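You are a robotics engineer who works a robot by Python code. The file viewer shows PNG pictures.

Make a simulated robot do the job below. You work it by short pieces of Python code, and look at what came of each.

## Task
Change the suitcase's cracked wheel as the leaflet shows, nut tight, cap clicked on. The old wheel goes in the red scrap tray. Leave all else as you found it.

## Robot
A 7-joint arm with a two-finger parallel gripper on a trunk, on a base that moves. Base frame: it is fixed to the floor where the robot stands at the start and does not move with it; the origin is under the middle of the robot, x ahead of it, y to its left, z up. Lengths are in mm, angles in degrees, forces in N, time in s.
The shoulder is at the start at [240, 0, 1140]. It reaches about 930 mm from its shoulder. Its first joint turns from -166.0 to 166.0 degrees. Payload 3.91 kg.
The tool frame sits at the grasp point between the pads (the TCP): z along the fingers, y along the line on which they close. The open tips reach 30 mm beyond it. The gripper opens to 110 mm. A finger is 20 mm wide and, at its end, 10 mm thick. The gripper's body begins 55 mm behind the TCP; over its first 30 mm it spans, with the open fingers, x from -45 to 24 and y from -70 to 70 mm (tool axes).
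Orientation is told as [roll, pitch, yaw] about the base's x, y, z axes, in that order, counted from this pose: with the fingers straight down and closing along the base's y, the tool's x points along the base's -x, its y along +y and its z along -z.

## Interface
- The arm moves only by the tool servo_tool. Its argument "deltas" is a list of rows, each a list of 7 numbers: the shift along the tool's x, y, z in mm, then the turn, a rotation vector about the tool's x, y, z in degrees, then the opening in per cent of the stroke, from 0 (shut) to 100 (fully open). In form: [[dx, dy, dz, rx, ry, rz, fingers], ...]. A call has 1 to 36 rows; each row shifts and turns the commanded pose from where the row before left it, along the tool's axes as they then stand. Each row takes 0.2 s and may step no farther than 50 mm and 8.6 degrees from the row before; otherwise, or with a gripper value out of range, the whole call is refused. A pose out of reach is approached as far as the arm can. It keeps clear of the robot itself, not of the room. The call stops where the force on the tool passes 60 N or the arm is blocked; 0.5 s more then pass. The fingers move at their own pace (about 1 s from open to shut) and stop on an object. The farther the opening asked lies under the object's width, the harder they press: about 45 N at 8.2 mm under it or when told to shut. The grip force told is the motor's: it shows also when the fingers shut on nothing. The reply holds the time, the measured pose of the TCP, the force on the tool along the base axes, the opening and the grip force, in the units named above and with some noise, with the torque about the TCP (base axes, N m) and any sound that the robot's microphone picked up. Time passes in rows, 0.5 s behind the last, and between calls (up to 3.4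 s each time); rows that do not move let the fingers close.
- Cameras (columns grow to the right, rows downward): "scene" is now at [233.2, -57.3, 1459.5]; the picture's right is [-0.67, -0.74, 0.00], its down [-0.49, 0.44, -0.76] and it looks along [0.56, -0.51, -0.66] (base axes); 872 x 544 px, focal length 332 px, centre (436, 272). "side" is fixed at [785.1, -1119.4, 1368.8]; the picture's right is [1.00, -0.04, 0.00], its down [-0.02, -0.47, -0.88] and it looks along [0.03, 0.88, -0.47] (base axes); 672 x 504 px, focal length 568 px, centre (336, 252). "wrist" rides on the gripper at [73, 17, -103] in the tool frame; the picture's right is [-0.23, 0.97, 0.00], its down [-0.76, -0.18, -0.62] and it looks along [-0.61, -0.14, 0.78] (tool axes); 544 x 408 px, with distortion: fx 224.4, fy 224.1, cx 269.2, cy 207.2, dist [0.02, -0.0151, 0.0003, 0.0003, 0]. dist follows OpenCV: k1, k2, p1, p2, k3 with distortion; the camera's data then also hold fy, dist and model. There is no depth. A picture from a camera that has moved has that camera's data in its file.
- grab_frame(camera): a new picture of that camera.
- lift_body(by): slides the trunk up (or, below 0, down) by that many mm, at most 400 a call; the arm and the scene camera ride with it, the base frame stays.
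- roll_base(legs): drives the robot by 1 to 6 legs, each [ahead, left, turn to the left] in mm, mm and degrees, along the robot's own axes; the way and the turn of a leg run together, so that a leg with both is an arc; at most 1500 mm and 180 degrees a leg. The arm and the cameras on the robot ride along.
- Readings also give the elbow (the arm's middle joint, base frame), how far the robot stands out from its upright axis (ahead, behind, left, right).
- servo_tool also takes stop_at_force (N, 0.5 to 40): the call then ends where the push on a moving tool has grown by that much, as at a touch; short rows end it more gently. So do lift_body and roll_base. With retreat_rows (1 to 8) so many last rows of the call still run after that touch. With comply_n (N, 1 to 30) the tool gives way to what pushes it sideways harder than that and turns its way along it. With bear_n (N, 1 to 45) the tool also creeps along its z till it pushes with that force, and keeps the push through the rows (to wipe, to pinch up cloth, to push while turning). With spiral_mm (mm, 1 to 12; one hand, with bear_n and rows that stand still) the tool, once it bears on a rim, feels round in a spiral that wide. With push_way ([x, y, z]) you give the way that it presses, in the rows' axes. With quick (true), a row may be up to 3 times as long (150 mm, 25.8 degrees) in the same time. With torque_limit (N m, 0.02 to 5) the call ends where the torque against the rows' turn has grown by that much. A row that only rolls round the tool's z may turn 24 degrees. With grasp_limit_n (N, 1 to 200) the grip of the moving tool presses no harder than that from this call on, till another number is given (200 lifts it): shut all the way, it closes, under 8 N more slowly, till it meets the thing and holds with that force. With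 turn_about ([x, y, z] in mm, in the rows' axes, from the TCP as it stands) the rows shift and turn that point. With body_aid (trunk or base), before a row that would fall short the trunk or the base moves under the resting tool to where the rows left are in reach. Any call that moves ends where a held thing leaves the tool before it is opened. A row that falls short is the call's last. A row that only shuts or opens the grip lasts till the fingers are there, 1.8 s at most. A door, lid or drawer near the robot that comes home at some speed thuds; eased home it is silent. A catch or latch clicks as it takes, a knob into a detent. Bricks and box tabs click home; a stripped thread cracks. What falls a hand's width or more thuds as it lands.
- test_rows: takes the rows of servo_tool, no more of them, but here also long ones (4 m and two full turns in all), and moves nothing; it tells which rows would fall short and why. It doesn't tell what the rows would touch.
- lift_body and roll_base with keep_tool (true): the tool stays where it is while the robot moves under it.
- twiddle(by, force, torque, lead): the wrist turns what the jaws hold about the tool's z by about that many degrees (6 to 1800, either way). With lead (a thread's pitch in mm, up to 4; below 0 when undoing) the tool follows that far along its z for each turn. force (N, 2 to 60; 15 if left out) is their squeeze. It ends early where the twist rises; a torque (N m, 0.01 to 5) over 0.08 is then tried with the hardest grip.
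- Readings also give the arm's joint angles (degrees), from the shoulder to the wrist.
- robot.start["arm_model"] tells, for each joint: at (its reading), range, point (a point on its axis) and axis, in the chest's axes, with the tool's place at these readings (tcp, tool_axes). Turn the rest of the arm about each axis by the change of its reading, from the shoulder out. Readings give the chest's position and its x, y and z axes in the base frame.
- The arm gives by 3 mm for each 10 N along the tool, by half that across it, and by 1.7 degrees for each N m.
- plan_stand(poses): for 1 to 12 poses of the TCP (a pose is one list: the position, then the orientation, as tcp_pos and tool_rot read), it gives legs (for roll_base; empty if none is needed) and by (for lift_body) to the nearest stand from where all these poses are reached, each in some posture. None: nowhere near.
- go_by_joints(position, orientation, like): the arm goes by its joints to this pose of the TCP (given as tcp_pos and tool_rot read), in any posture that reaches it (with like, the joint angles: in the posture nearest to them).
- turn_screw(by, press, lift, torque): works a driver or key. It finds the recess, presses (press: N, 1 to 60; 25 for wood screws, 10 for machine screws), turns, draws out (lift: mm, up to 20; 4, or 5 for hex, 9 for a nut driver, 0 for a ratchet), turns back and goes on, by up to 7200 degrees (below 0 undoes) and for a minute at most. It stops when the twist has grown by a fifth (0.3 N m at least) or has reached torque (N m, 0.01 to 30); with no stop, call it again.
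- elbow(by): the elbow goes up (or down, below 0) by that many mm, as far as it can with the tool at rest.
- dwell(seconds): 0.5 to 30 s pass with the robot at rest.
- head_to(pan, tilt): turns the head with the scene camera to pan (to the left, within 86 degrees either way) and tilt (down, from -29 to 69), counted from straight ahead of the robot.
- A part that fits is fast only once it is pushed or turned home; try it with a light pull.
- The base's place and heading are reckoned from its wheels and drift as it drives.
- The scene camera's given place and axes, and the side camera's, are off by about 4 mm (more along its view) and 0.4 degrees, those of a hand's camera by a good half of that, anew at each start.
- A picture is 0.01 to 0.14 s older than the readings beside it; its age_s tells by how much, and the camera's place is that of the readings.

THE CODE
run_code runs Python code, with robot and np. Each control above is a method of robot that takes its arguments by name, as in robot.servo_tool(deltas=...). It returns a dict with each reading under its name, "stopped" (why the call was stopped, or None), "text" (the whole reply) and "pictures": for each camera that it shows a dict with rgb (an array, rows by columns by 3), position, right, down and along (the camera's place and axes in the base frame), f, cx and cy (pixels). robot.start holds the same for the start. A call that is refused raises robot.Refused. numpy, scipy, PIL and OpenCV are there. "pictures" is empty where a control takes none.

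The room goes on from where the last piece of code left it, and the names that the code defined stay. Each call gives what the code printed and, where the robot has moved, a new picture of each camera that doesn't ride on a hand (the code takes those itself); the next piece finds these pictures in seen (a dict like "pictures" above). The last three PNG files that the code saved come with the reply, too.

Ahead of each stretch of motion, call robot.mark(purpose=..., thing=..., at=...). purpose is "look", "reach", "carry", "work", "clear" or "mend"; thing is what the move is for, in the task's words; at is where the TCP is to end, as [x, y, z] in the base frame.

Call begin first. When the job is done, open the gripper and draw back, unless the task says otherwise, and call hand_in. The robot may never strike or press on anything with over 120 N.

Request:
begin()

```text
The code runs in /workdir/runs/start0.
time: 0.0
tcp_pos: [533.5, 82.2, 1186.5]
tool_rot: [0.0, 0.0, 0.0]
contact_force: [0.5, -0.2, 0.6]
wrist_torque: [0.01, -0.04, 0.0]
width: 110.2
grip_force: 0.1
joint angles: [-77.4, 99.2, 50.2, 125.1, 57.0, 115.2, 121.5]
elbow: [342.3, 336.1, 1221.8]
trunk travel left (down, up): [-655.0, 27.0]
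robot x, y, heading: [-1.9, -1.3, 0.0]
stands out: [584.0, 340.0, 405.0, 340.0]
chest position: [139.5, -0.2, 1140.6]
chest axes: [[1.0, 0.0, 0.0], [0.0, 1.0, 0.0], [0.0, 0.0, 1.0]]
head pan, tilt: [-42.2, 40.9]
at 0 s; pictures: scene, side
```

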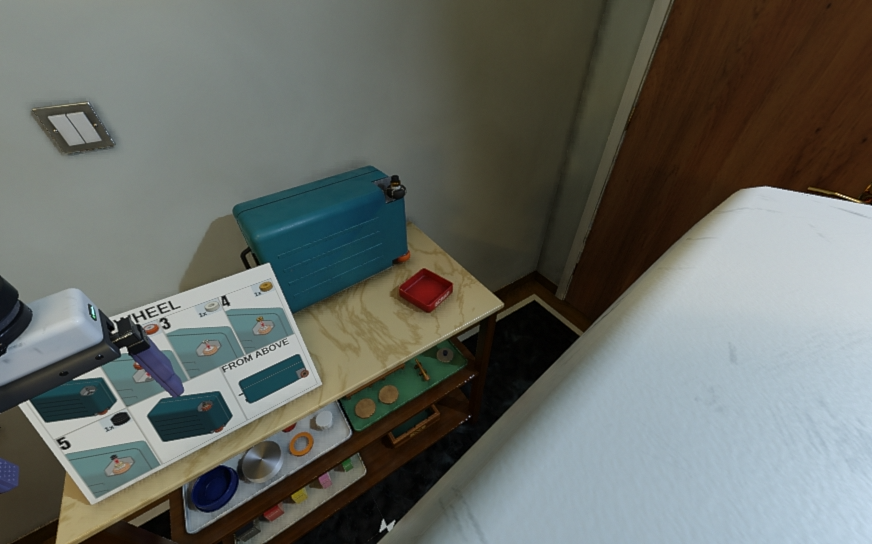

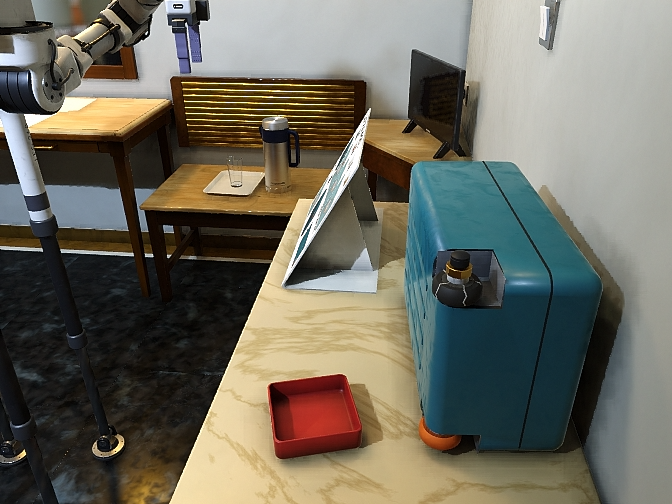

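```python
from PIL import Image
import cv2
print(robot.start.keys())
print(robot.start['arm_model'])
def crop(p,box,s,name):
    im=Image.fromarray(p['rgb']).crop(box)
    im=im.resize((int(im.width*s),int(im.height*s)),Image.LANCZOS); im.save(name)
P=robot.start['pictures']
for k,v in P.items(): print(k,{a:b for a,b in v.items() if a!='rgb'})
crop(P['scene'],(0,240,350,520),3.5,'a.png')
crop(P['scene'],(160,310,500,544),3.5,'b.png')
crop(P['side'],(400,220,540,340),7,'c.png')
```

```text
dict_keys(['stopped', 'text', 'time', 'tcp_pos', 'tool_rot', 'contact_force', 'wrist_torque', 'width', 'grip_force', 'joint angles', 'elbow', 'trunk travel left (down, up)', 'robot x, y, heading', 'stands out', 'chest position', 'chest axes', 'head pan, tilt', 'pictures', 'arm_model'])
{'at': [-77.43, 99.16, 50.23, 125.06, 56.99, 115.16, 121.51], 'range': [[-164.0, 164.0], [-66.0, 124.0], [-147.0, 147.0], [2.0, 147.0], [-164.0, 164.0], [-115.0, 115.0], [-172.0, 172.0]], 'point': [[100.0, 0.0, 100.0], [100.0, 0.0, 0.0], [123.2, 104.1, 17.2], [203.0, 337.5, 79.6], [278.4, 271.0, 146.0], [394.1, 82.1, 250.2], [394.1, 82.1, 180.2]], 'axis': [[0.0, 0.0, -1.0], [0.976, -0.2176, 0.0], [0.2148, 0.9636, 0.1593], [0.651, -0.0197, -0.7589], [0.4726, -0.7718, 0.4255], [0.8528, 0.5223, 0.0001], [0.0003, -0.0002, -1.0]], 'slides': [False, False, False, False, False, False, False], 'tcp': [394.2, 82.0, 45.2], 'tool_axes': [[-1.0, 0.0004, -0.0003], [0.0004, 1.0, -0.0002], [0.0003, -0.0002, -1.0]]}
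scene {'position': array([ 233.2,  -57.3, 1459.5]), 'right': array([-0.6716, -0.7409,  0.    ]), 'down': array([-0.4854,  0.44  , -0.7555]), 'along': array([ 0.5598, -0.5074, -0.6551]), 'f': 332.1, 'cx': 436.0, 'cy': 272.0, 'age_s': 0.043}
wrist {'position': array([ 461.2,   99.3, 1289.1]), 'right': array([ 2.275e-01,  9.738e-01, -2.000e-04]), 'down': array([ 0.7614, -0.1778,  0.6234]), 'along': array([ 0.6071, -0.142 , -0.7819]), 'f': 224.4, 'cx': 269.2, 'cy': 207.2, 'fy': 224.1, 'dist': array([ 0.02  , -0.0151,  0.0003,  0.0003,  0.    ]), 'model': 'radial', 'age_s': 0.023}
side {'position': array([  785.1, -1119.4,  1368.8]), 'right': array([ 0.9992, -0.0387,  0.    ]), 'down': array([-0.0184, -0.4737, -0.8805]), 'along': array([ 0.0341,  0.8798, -0.4741]), 'f': 568.2, 'cx': 336.0, 'cy': 252.0, 'age_s': 0.027}
at 0 s; pictures: a.png, b.png, c.png
```

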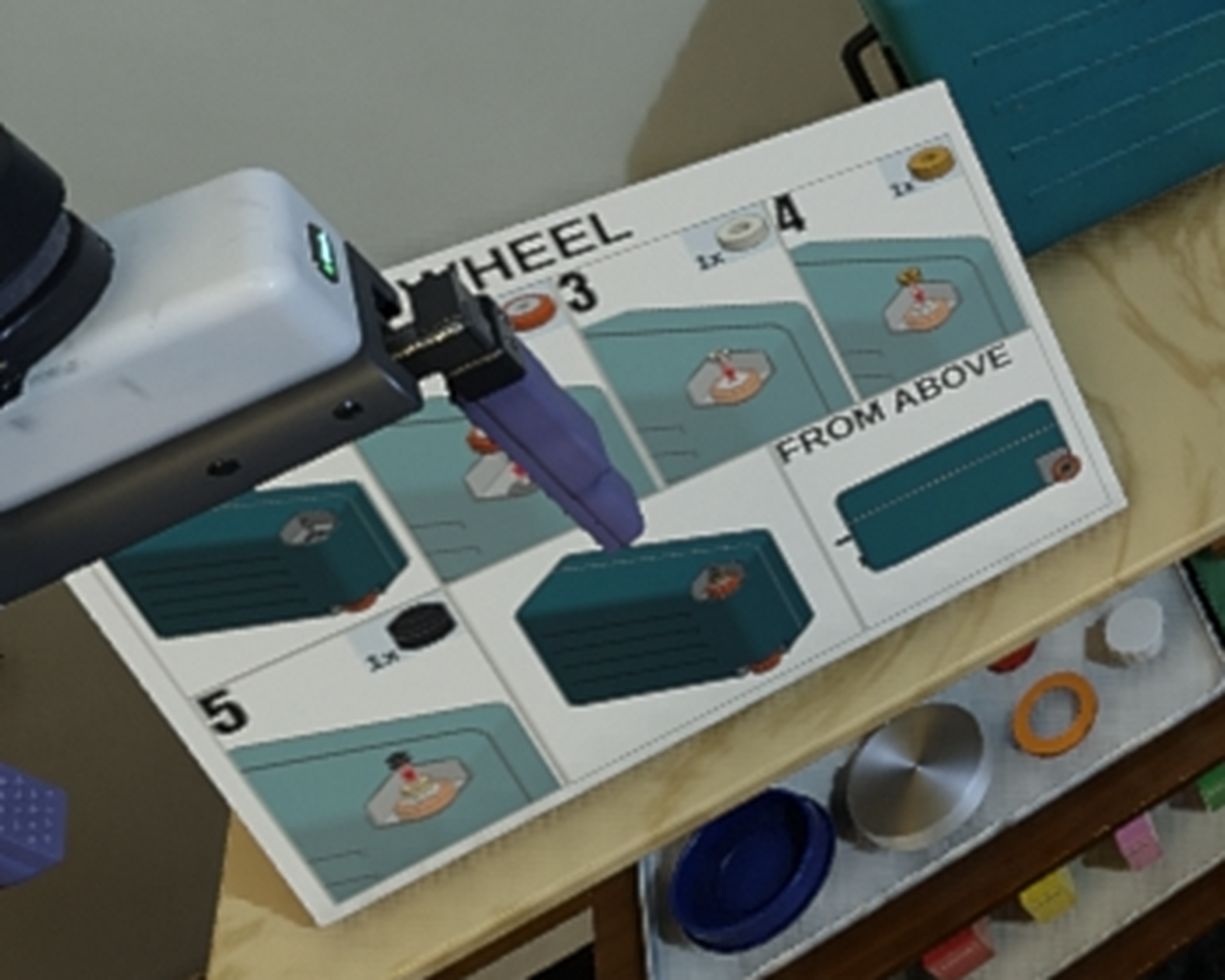

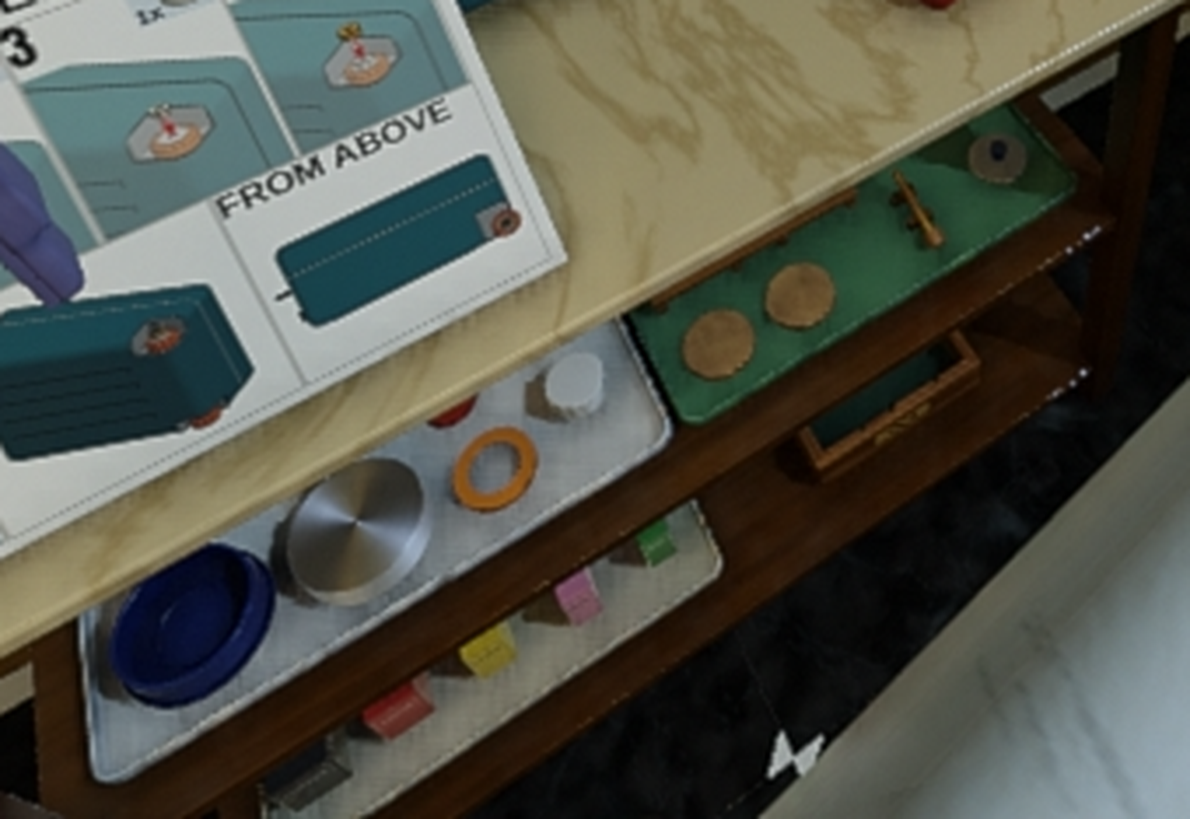

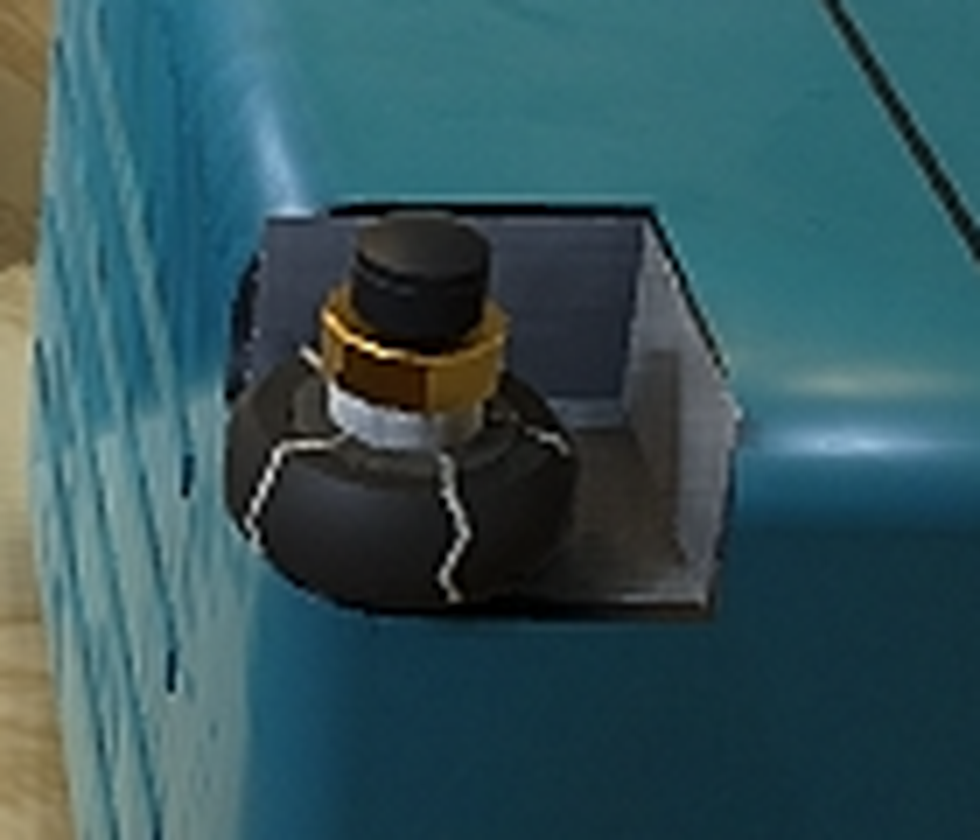

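```python
w=robot.grab_frame(camera='wrist')
print(w.keys())
w=w['pictures']['wrist']
crop(w,(0,0,544,408),2.5,'a.png')
crop(P['side'],(0,0,672,504),2,'b.png')
crop(P['scene'],(220,140,520,340),4,'c.png')
```

```text
dict_keys(['stopped', 'text', 'taken', 'pictures'])
at 0 s; pictures: a.png, b.png, c.png
```

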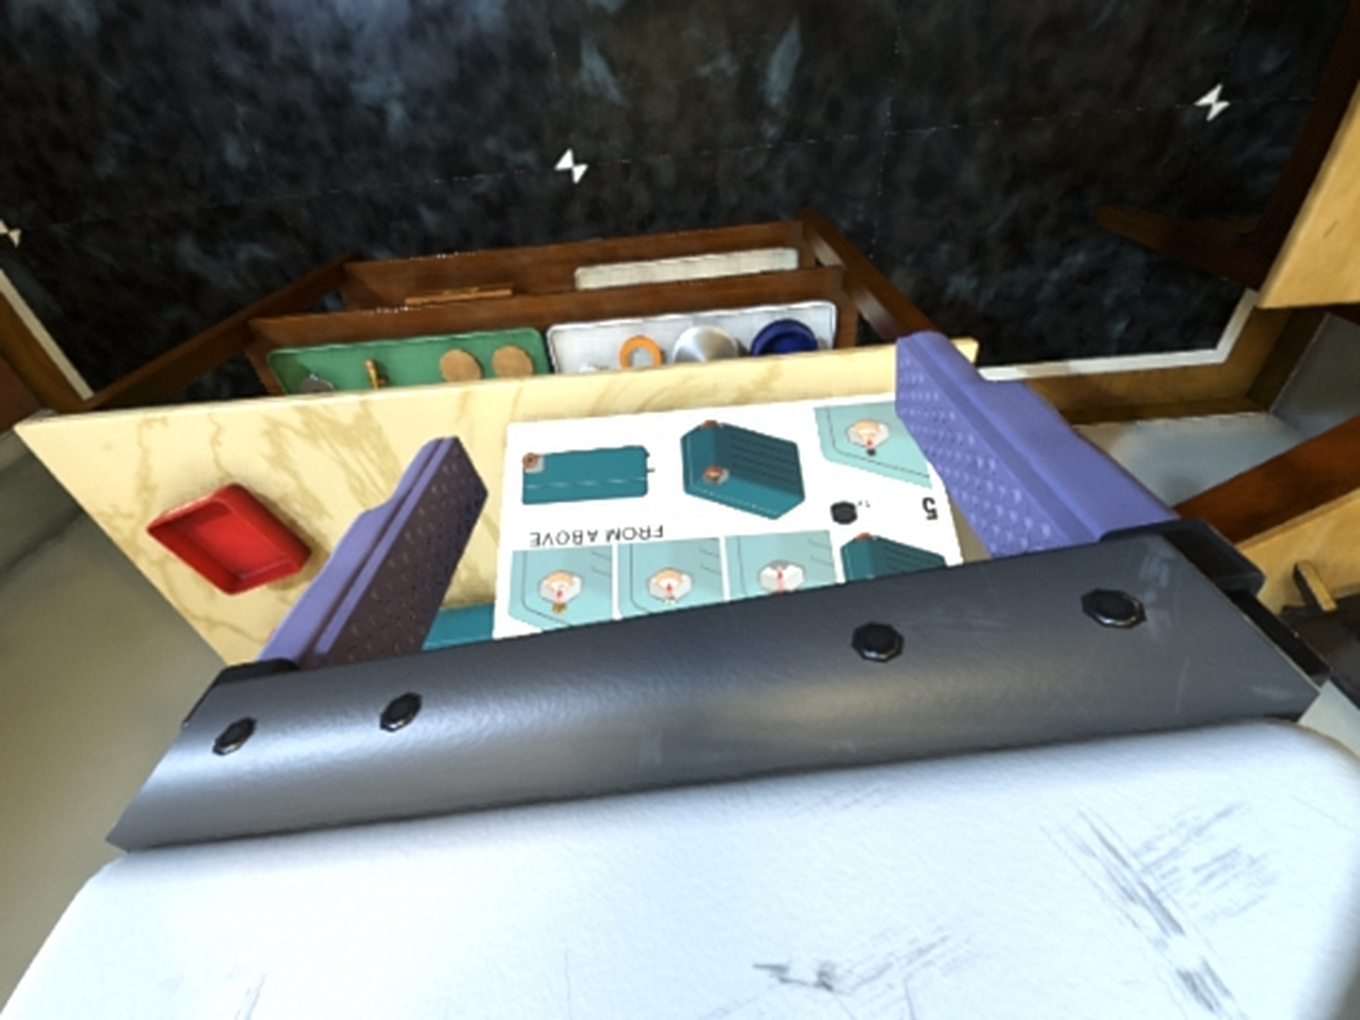

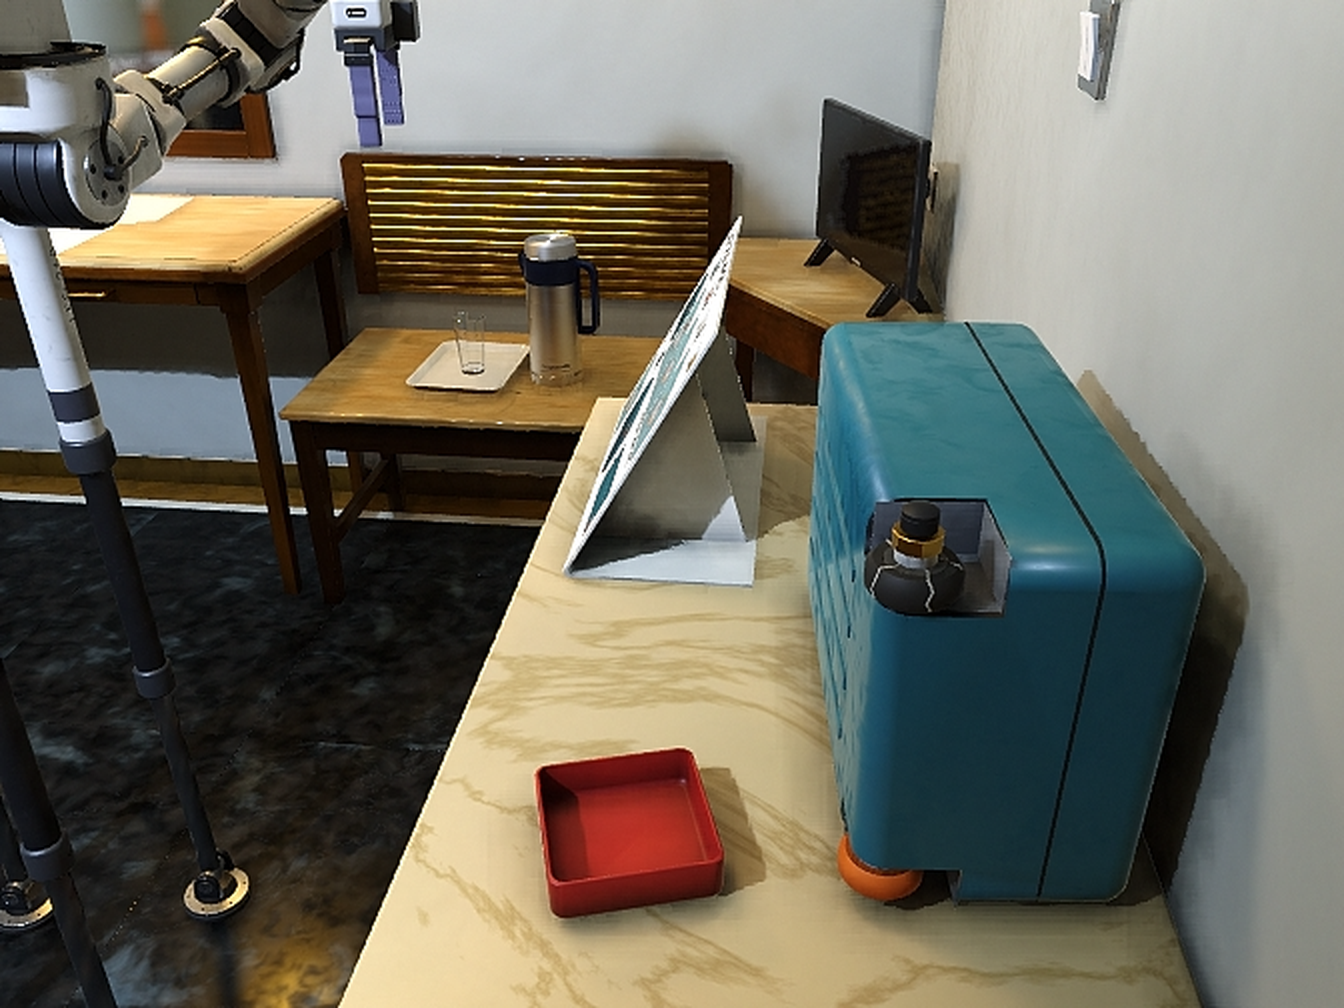

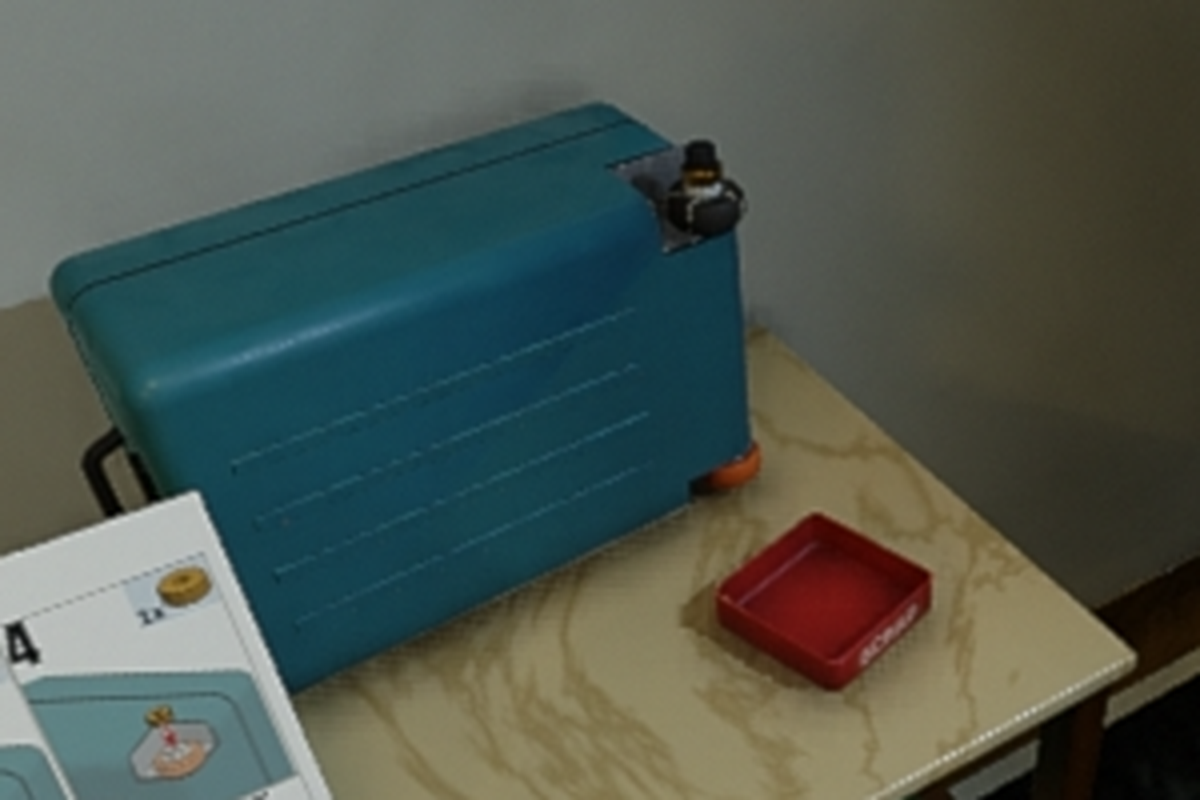

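```python
robot.mark(purpose='look',thing='new wheel',at=robot.start['tcp_pos'])
r=robot.head_to(pan=65,tilt=30)
print(r['text'])
print(r['pictures'].keys())
```

```text
time: 2.2
tcp_pos: [533.5, 82.2, 1186.5]
tool_rot: [0.0, 0.0, 0.0]
contact_force: [-1.1, -0.5, 0.9]
wrist_torque: [0.01, 0.01, 0.0]
width: 110.2
grip_force: 0.1
joint angles: [-77.4, 99.2, 50.2, 125.1, 57.0, 115.2, 121.5]
elbow: [342.3, 336.1, 1221.8]
trunk travel left (down, up): [-655.0, 27.0]
robot x, y, heading: [-1.9, -1.3, 0.0]
stands out: [584.0, 340.0, 405.0, 340.0]
chest position: [139.5, -0.2, 1140.6]
chest axes: [[1.0, 0.0, 0.0], [0.0, 1.0, 0.0], [0.0, 0.0, 1.0]]
head pan, tilt: [64.9, 30.1]
dict_keys([])
at 2 s; pictures: scene, side
```

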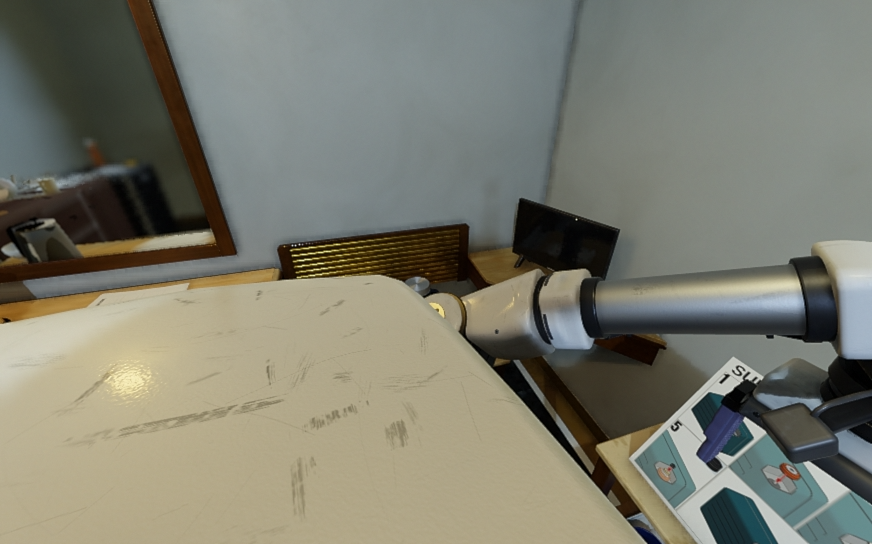

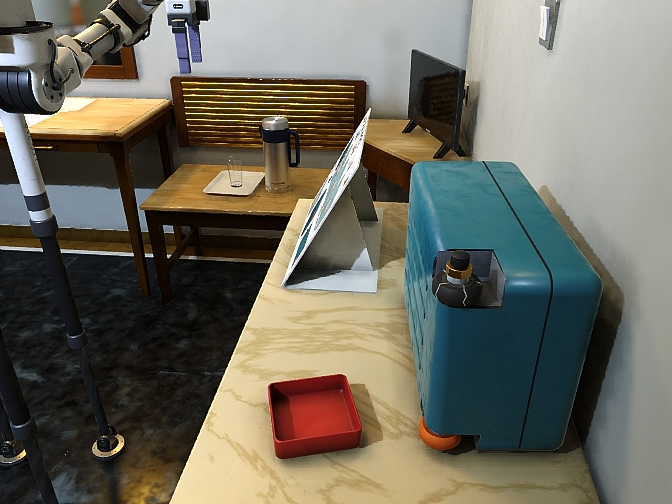

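```python
def ray(p,u,v):
    fx=p['f']; fy=p.get('fy',fx)
    if 'dist' in p:
        K=np.array([[fx,0,p['cx']],[0,fy,p['cy']],[0,0,1.]])
        x,y=cv2.undistortPoints(np.array([[[u,v]]],float),K,np.array(p['dist'],float))[0,0]
    else: x,y=(u-p['cx'])/fx,(v-p['cy'])/fy
    d=np.array(p['right'])*x+np.array(p['down'])*y+np.array(p['along'])
    return np.array(p['position'],float),d/np.linalg.norm(d)
def tri(*rs):
    A=np.zeros((3,3));b=np.zeros(3)
    for o,d in rs:
        M=np.eye(3)-np.outer(d,d);A+=M;b+=M@o
    x=np.linalg.solve(A,b)
    return x.round(1),[round(float(np.linalg.norm(np.cross(x-o,d))),1) for o,d in rs]
def onz(p,u,v,z):
    o,d=ray(p,u,v);return (o+d*(z-o[2])/d[2]).round(1)
def proj(p,X):
    X=np.atleast_2d(np.array(X,float))-np.array(p['position'])
    c=np.stack([X@np.array(p['right']),X@np.array(p['down']),X@np.array(p['along'])],1)
    fx=p['f']; fy=p.get('fy',fx)
    K=np.array([[fx,0,p['cx']],[0,fy,p['cy']],[0,0,1.]])
    return cv2.projectPoints(c,np.zeros(3),np.zeros(3),K,np.array(p.get('dist',np.zeros(5)),float))[0][:,0]
S0,D0,W0=P['scene'],P['side'],w
S1=seen['scene']
print('cap top',tri(ray(S0,220+701/4,140+147/4),ray(D0,400+422/7,220+245/7)))
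print('leaflet BR',tri(ray(S0,322,385),ray(D0,282,286)))
print('leaflet TR',tri(ray(S0,270,263),ray(D0,370,108)))
print('tray corner',tri(ray(S0,220+835/4,140+662/4),ray(D0,268,384)))
print('table corner',tri(ray(S0,504,305),ray(W0,15/2.5,425/2.5)))
crop(S1,(600,330,872,544),4,'a.png')
crop(S1,(0,120,300,330),4,'b.png')
crop(D0,(260,160,430,300),6,'c.png')
```

```text
cap top (array([ 949.3, -554.7, 1057.7]), [0.1, 0.1])
leaflet BR (array([ 712.8, -135.9,  762. ]), [1.3, 1.3])
leaflet TR (array([ 853.8, -147.6, 1084.1]), [48.1, 48.1])
tray corner (array([ 709.9, -463.6,  794.7]), [0.9, 0.9])
table corner (array([ 585.9, -637.7,  770.5]), [0.3, 0.3])
at 2 s; pictures: a.png, b.png, c.png
```

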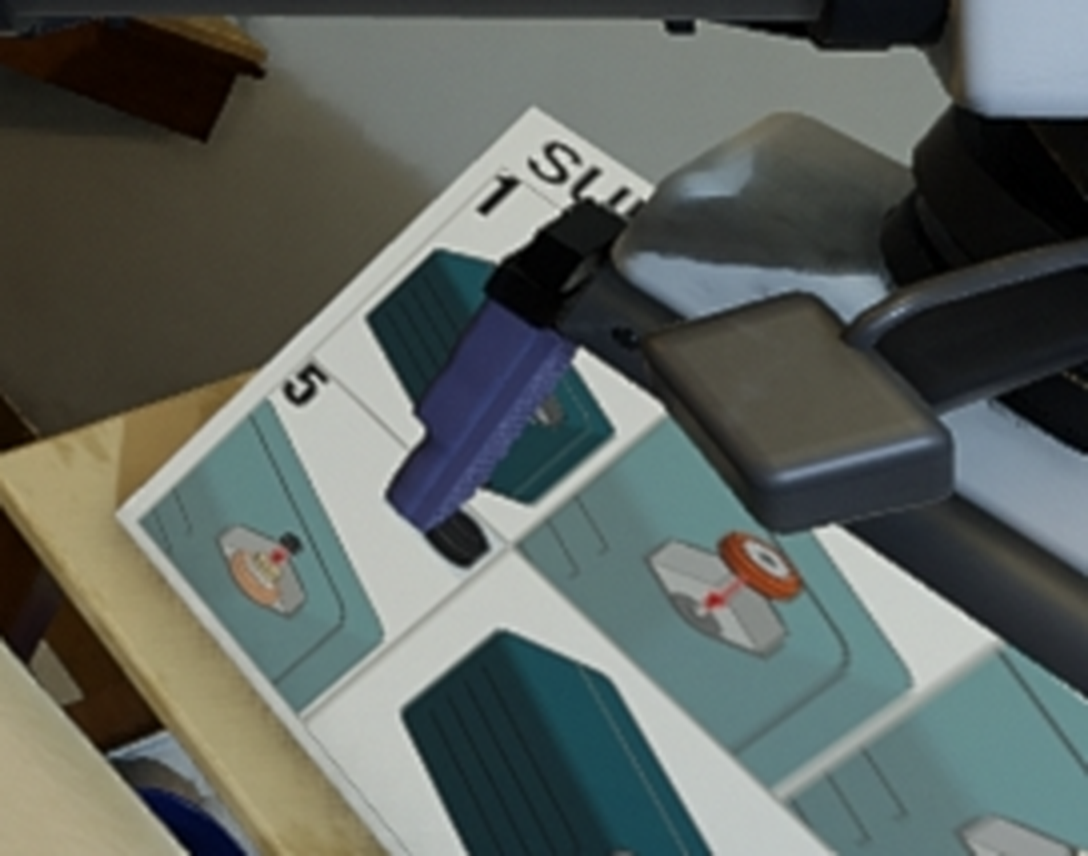

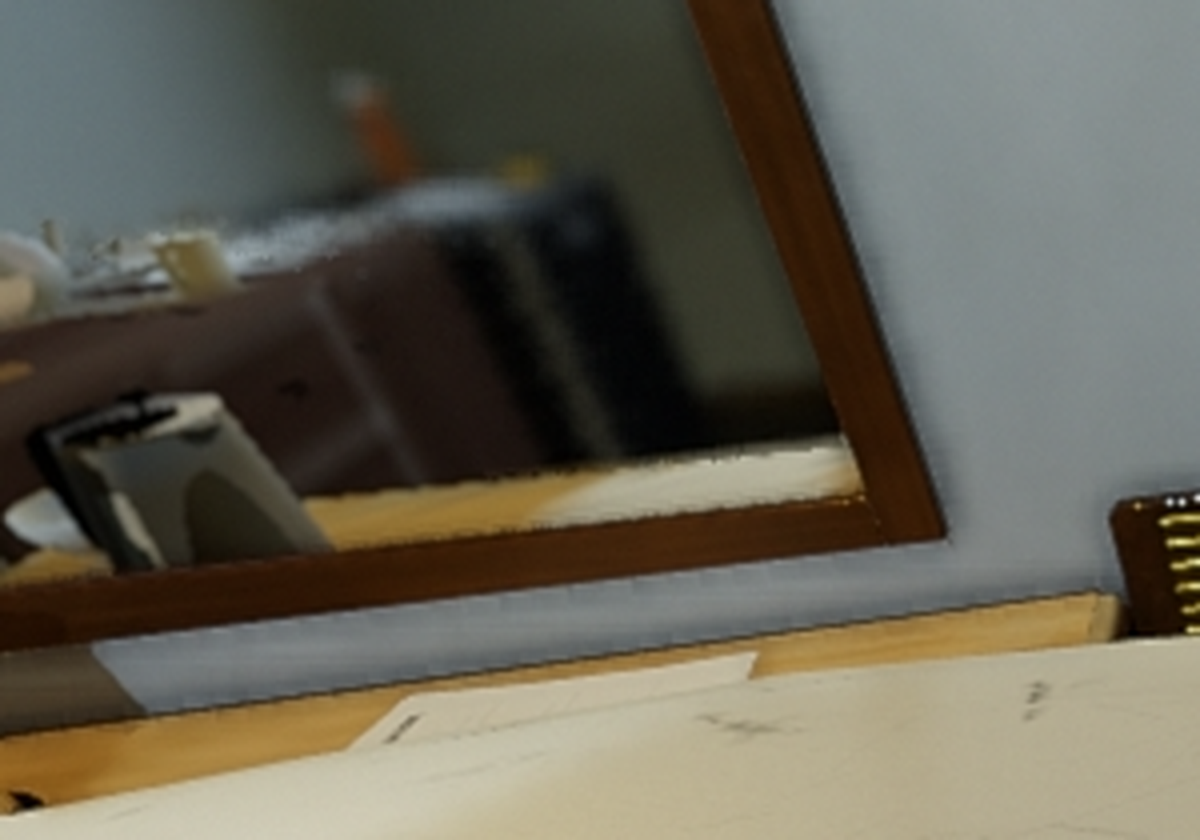

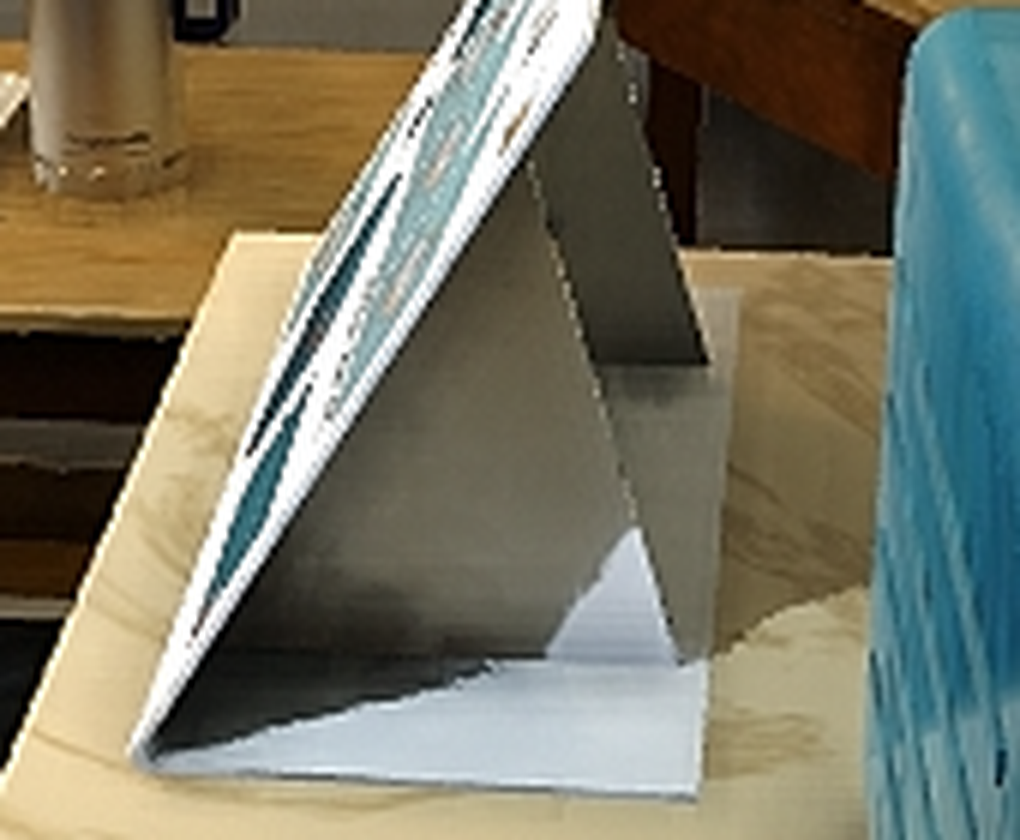

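```python
print(S1['position'], onz(S0,538,275,0), onz(S0,54,544,765), onz(D0,299,199,765),onz(D0,172,500,765), onz(S0,413,222,765),onz(S0,504,305,765))
r=robot.head_to(pan=-86,tilt=20)
print(r['text'])
```

```text
[ 208.8   82.9 1476.3] [ 1003.  -1669.1     0. ] [742.8 327.2 765. ] [740.  307.8 765. ] [ 600.6 -638.1  765. ] [1104.8 -727.4  765. ] [ 589.  -642.6  765. ]
time: 5.0
tcp_pos: [533.5, 82.2, 1186.5]
tool_rot: [0.0, 0.0, 0.0]
contact_force: [0.9, -0.3, -0.2]
wrist_torque: [0.05, 0.02, -0.02]
width: 110.2
grip_force: 0.0
joint angles: [-77.4, 99.2, 50.2, 125.1, 57.0, 115.2, 121.5]
elbow: [342.3, 336.1, 1221.8]
trunk travel left (down, up): [-655.0, 27.0]
robot x, y, heading: [-1.9, -1.3, 0.0]
stands out: [584.0, 340.0, 405.0, 340.0]
chest position: [139.5, -0.2, 1140.6]
chest axes: [[1.0, 0.0, 0.0], [0.0, 1.0, 0.0], [0.0, 0.0, 1.0]]
head pan, tilt: [-85.9, 20.1]
at 5 s; pictures: scene, side
```

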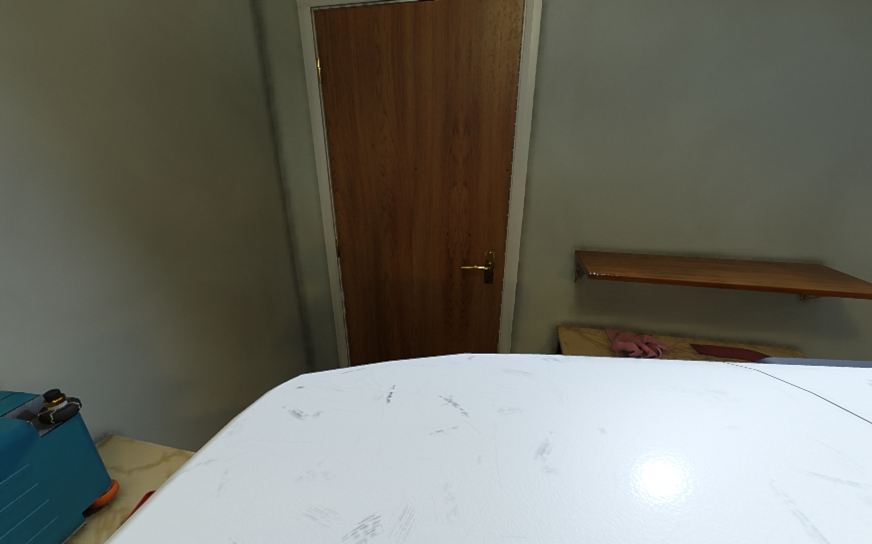

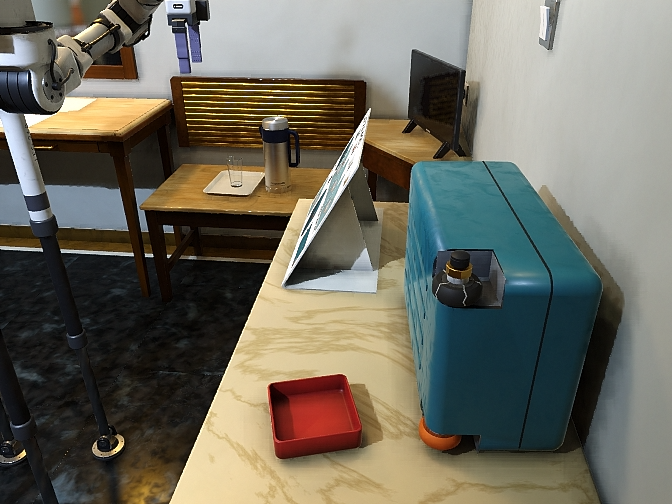

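```python
S2=seen['scene']
print(S2['position'])
crop(S2,(540,230,872,400),4,'a.png')
print(onz(S2,558,326,750),onz(S2,800,349,750),onz(S2,872,362,750))
crop(S2,(0,370,160,544),6,'b.png')
```

```text
[ 176.7  -94.  1492.6]
[ -278.  -1453.5   750. ] [-1190.  -1333.1   750. ] [-1375.8 -1259.4   750. ]
at 5 s; pictures: a.png, b.png
```

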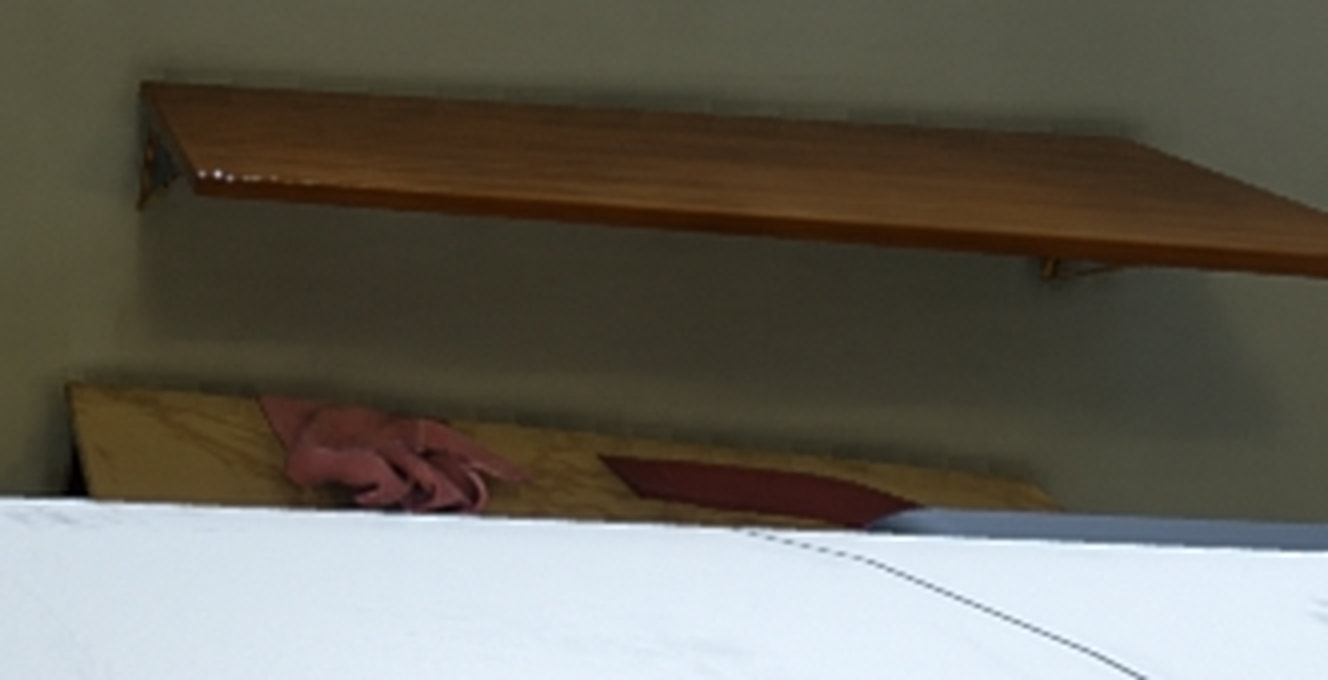

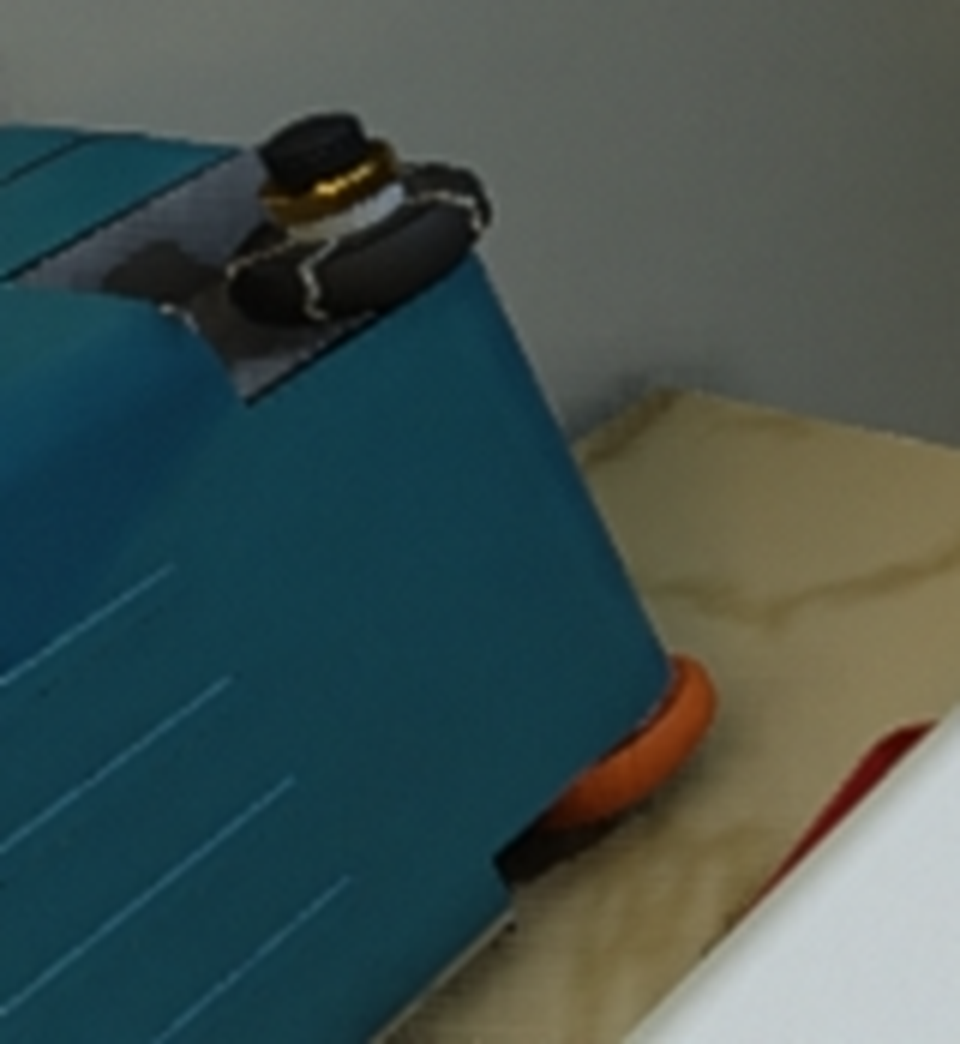

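```python
robot.mark(purpose='look',thing='new wheel',at=[0,-540,1186])
r=robot.roll_base(legs=[[0,0,-99]])
r=robot.head_to(pan=-22,tilt=35)
print(r['text'])
```

```text
time: 11.5
tcp_pos: [-22.0, -540.3, 1185.0]
tool_rot: [0.0, 0.0, -100.9]
contact_force: [-0.1, 0.1, 0.2]
wrist_torque: [-0.01, 0.01, 0.0]
width: 110.2
grip_force: 0.0
joint angles: [-77.4, 99.2, 50.2, 125.1, 57.0, 115.2, 121.5]
elbow: [262.1, -399.9, 1221.1]
trunk travel left (down, up): [-655.0, 27.0]
robot x, y, heading: [-0.6, -0.2, -101.0]
stands out: [584.0, 340.0, 405.0, 340.0]
chest position: [-27.8, -138.3, 1140.8]
chest axes: [[-0.1909, -0.9816, 0.0], [0.9816, -0.1909, 0.0], [0.0, 0.0, 1.0]]
head pan, tilt: [-22.0, 35.0]
at 11 s; pictures: scene, side
```

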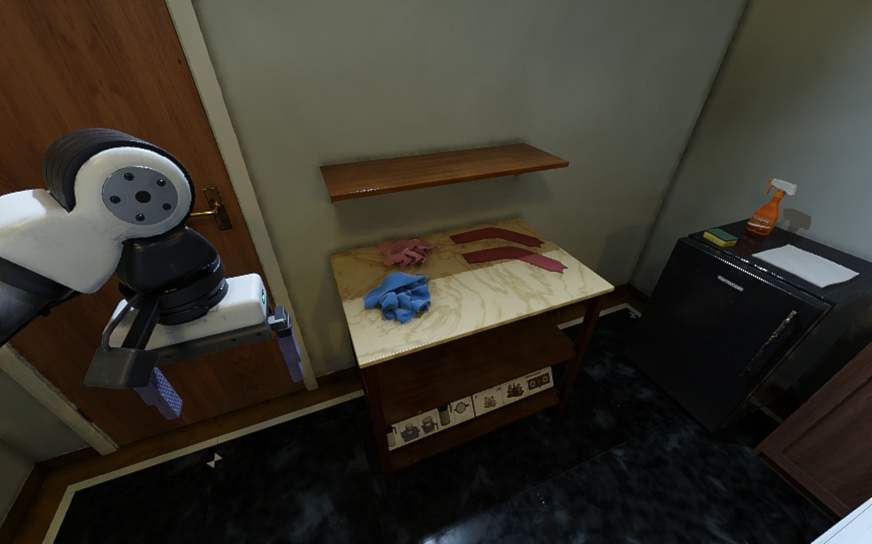

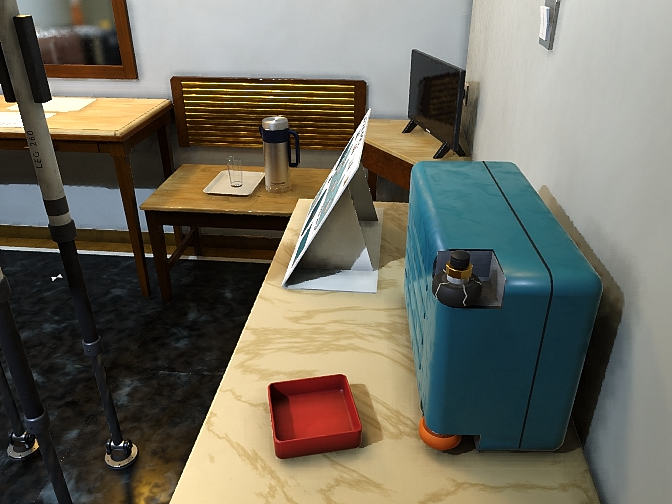

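```python
S3=seen['scene']
r=robot.head_to(pan=-86,tilt=20)
S4=robot.grab_frame(camera='scene')['pictures']['scene']
crop(S4,(200,100,872,400),2.2,'a.png')
```

```text
at 13 s; pictures: scene, side, a.png
```

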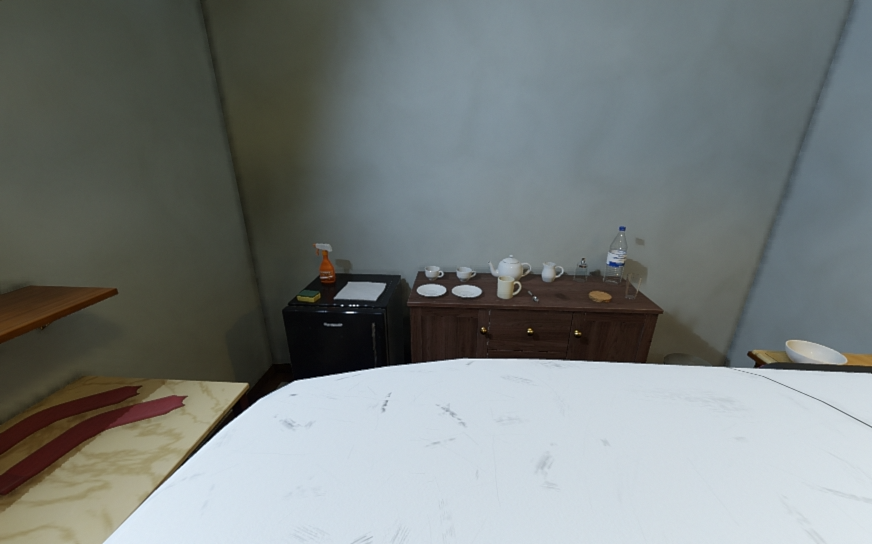

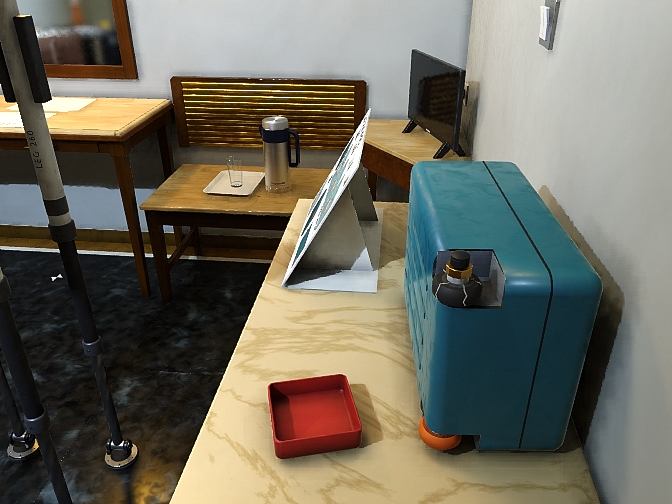

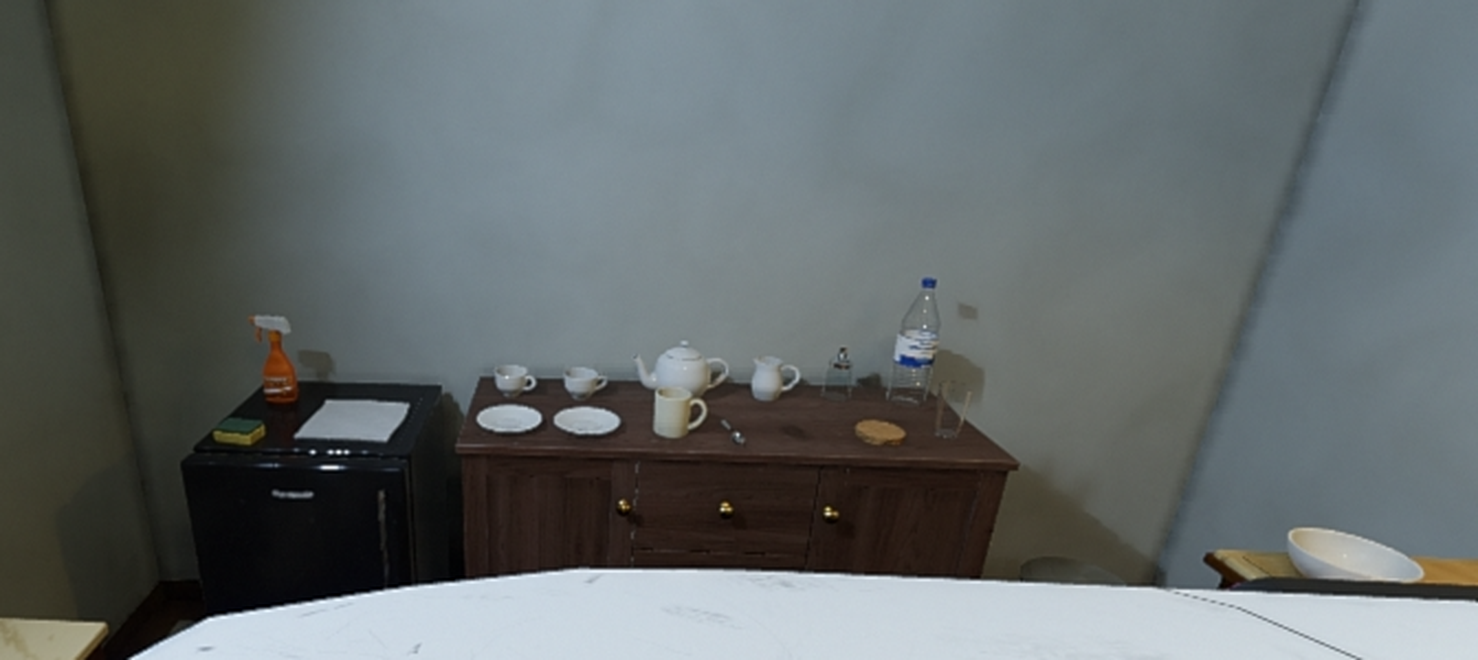

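```python
print('leaflet TL',tri(ray(S1,733,357),ray(D0,370,108)))
def leg_to(cur,x,y,h):
    th=np.radians(h-cur[2]); c=np.radians(cur[2])
    d=np.array([x-cur[0],y-cur[1]]); d=np.array([[np.cos(c),np.sin(c)],[-np.sin(c),np.cos(c)]])@d
    if abs(th)>1e-4:
        M=np.array([[np.sin(th),-(1-np.cos(th))],[1-np.cos(th),np.sin(th)]])/th; d=np.linalg.solve(M,d)
    return [float(d[0]),float(d[1]),float(h-cur[2])]
lg=leg_to(r['robot x, y, heading'],255,-70,-9); print(lg)
robot.mark(purpose='look',thing='new wheel',at=[795,-72,1186])
robot.head_to(pan=0,tilt=48)
r=robot.roll_base(legs=[lg])
print(r['text'])
```

```text
leaflet TL (array([ 921.3,  266. , 1019.1]), [1.3, 1.3])
[227.44110346636108, 188.99908809240605, 92.0]
time: 19.8
tcp_pos: [798.0, -35.4, 1185.7]
tool_rot: [0.0, -0.1, -5.3]
contact_force: [-1.0, 0.0, 0.5]
wrist_torque: [0.0, 0.01, 0.02]
width: 110.2
grip_force: 0.1
joint angles: [-77.4, 99.2, 50.2, 125.1, 57.0, 115.2, 121.5]
elbow: [628.2, 236.2, 1219.6]
trunk travel left (down, up): [-655.0, 27.0]
robot x, y, heading: [253.4, -69.6, -5.3]
stands out: [584.0, 340.0, 404.0, 340.0]
chest position: [396.9, -81.1, 1140.2]
chest axes: [[0.9957, -0.0921, -0.0001], [0.0921, 0.9957, 0.0003], [0.0, -0.0004, 1.0]]
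head pan, tilt: [0.0, 48.1]
cut short: leg 1
at 20 s; pictures: scene, side
```

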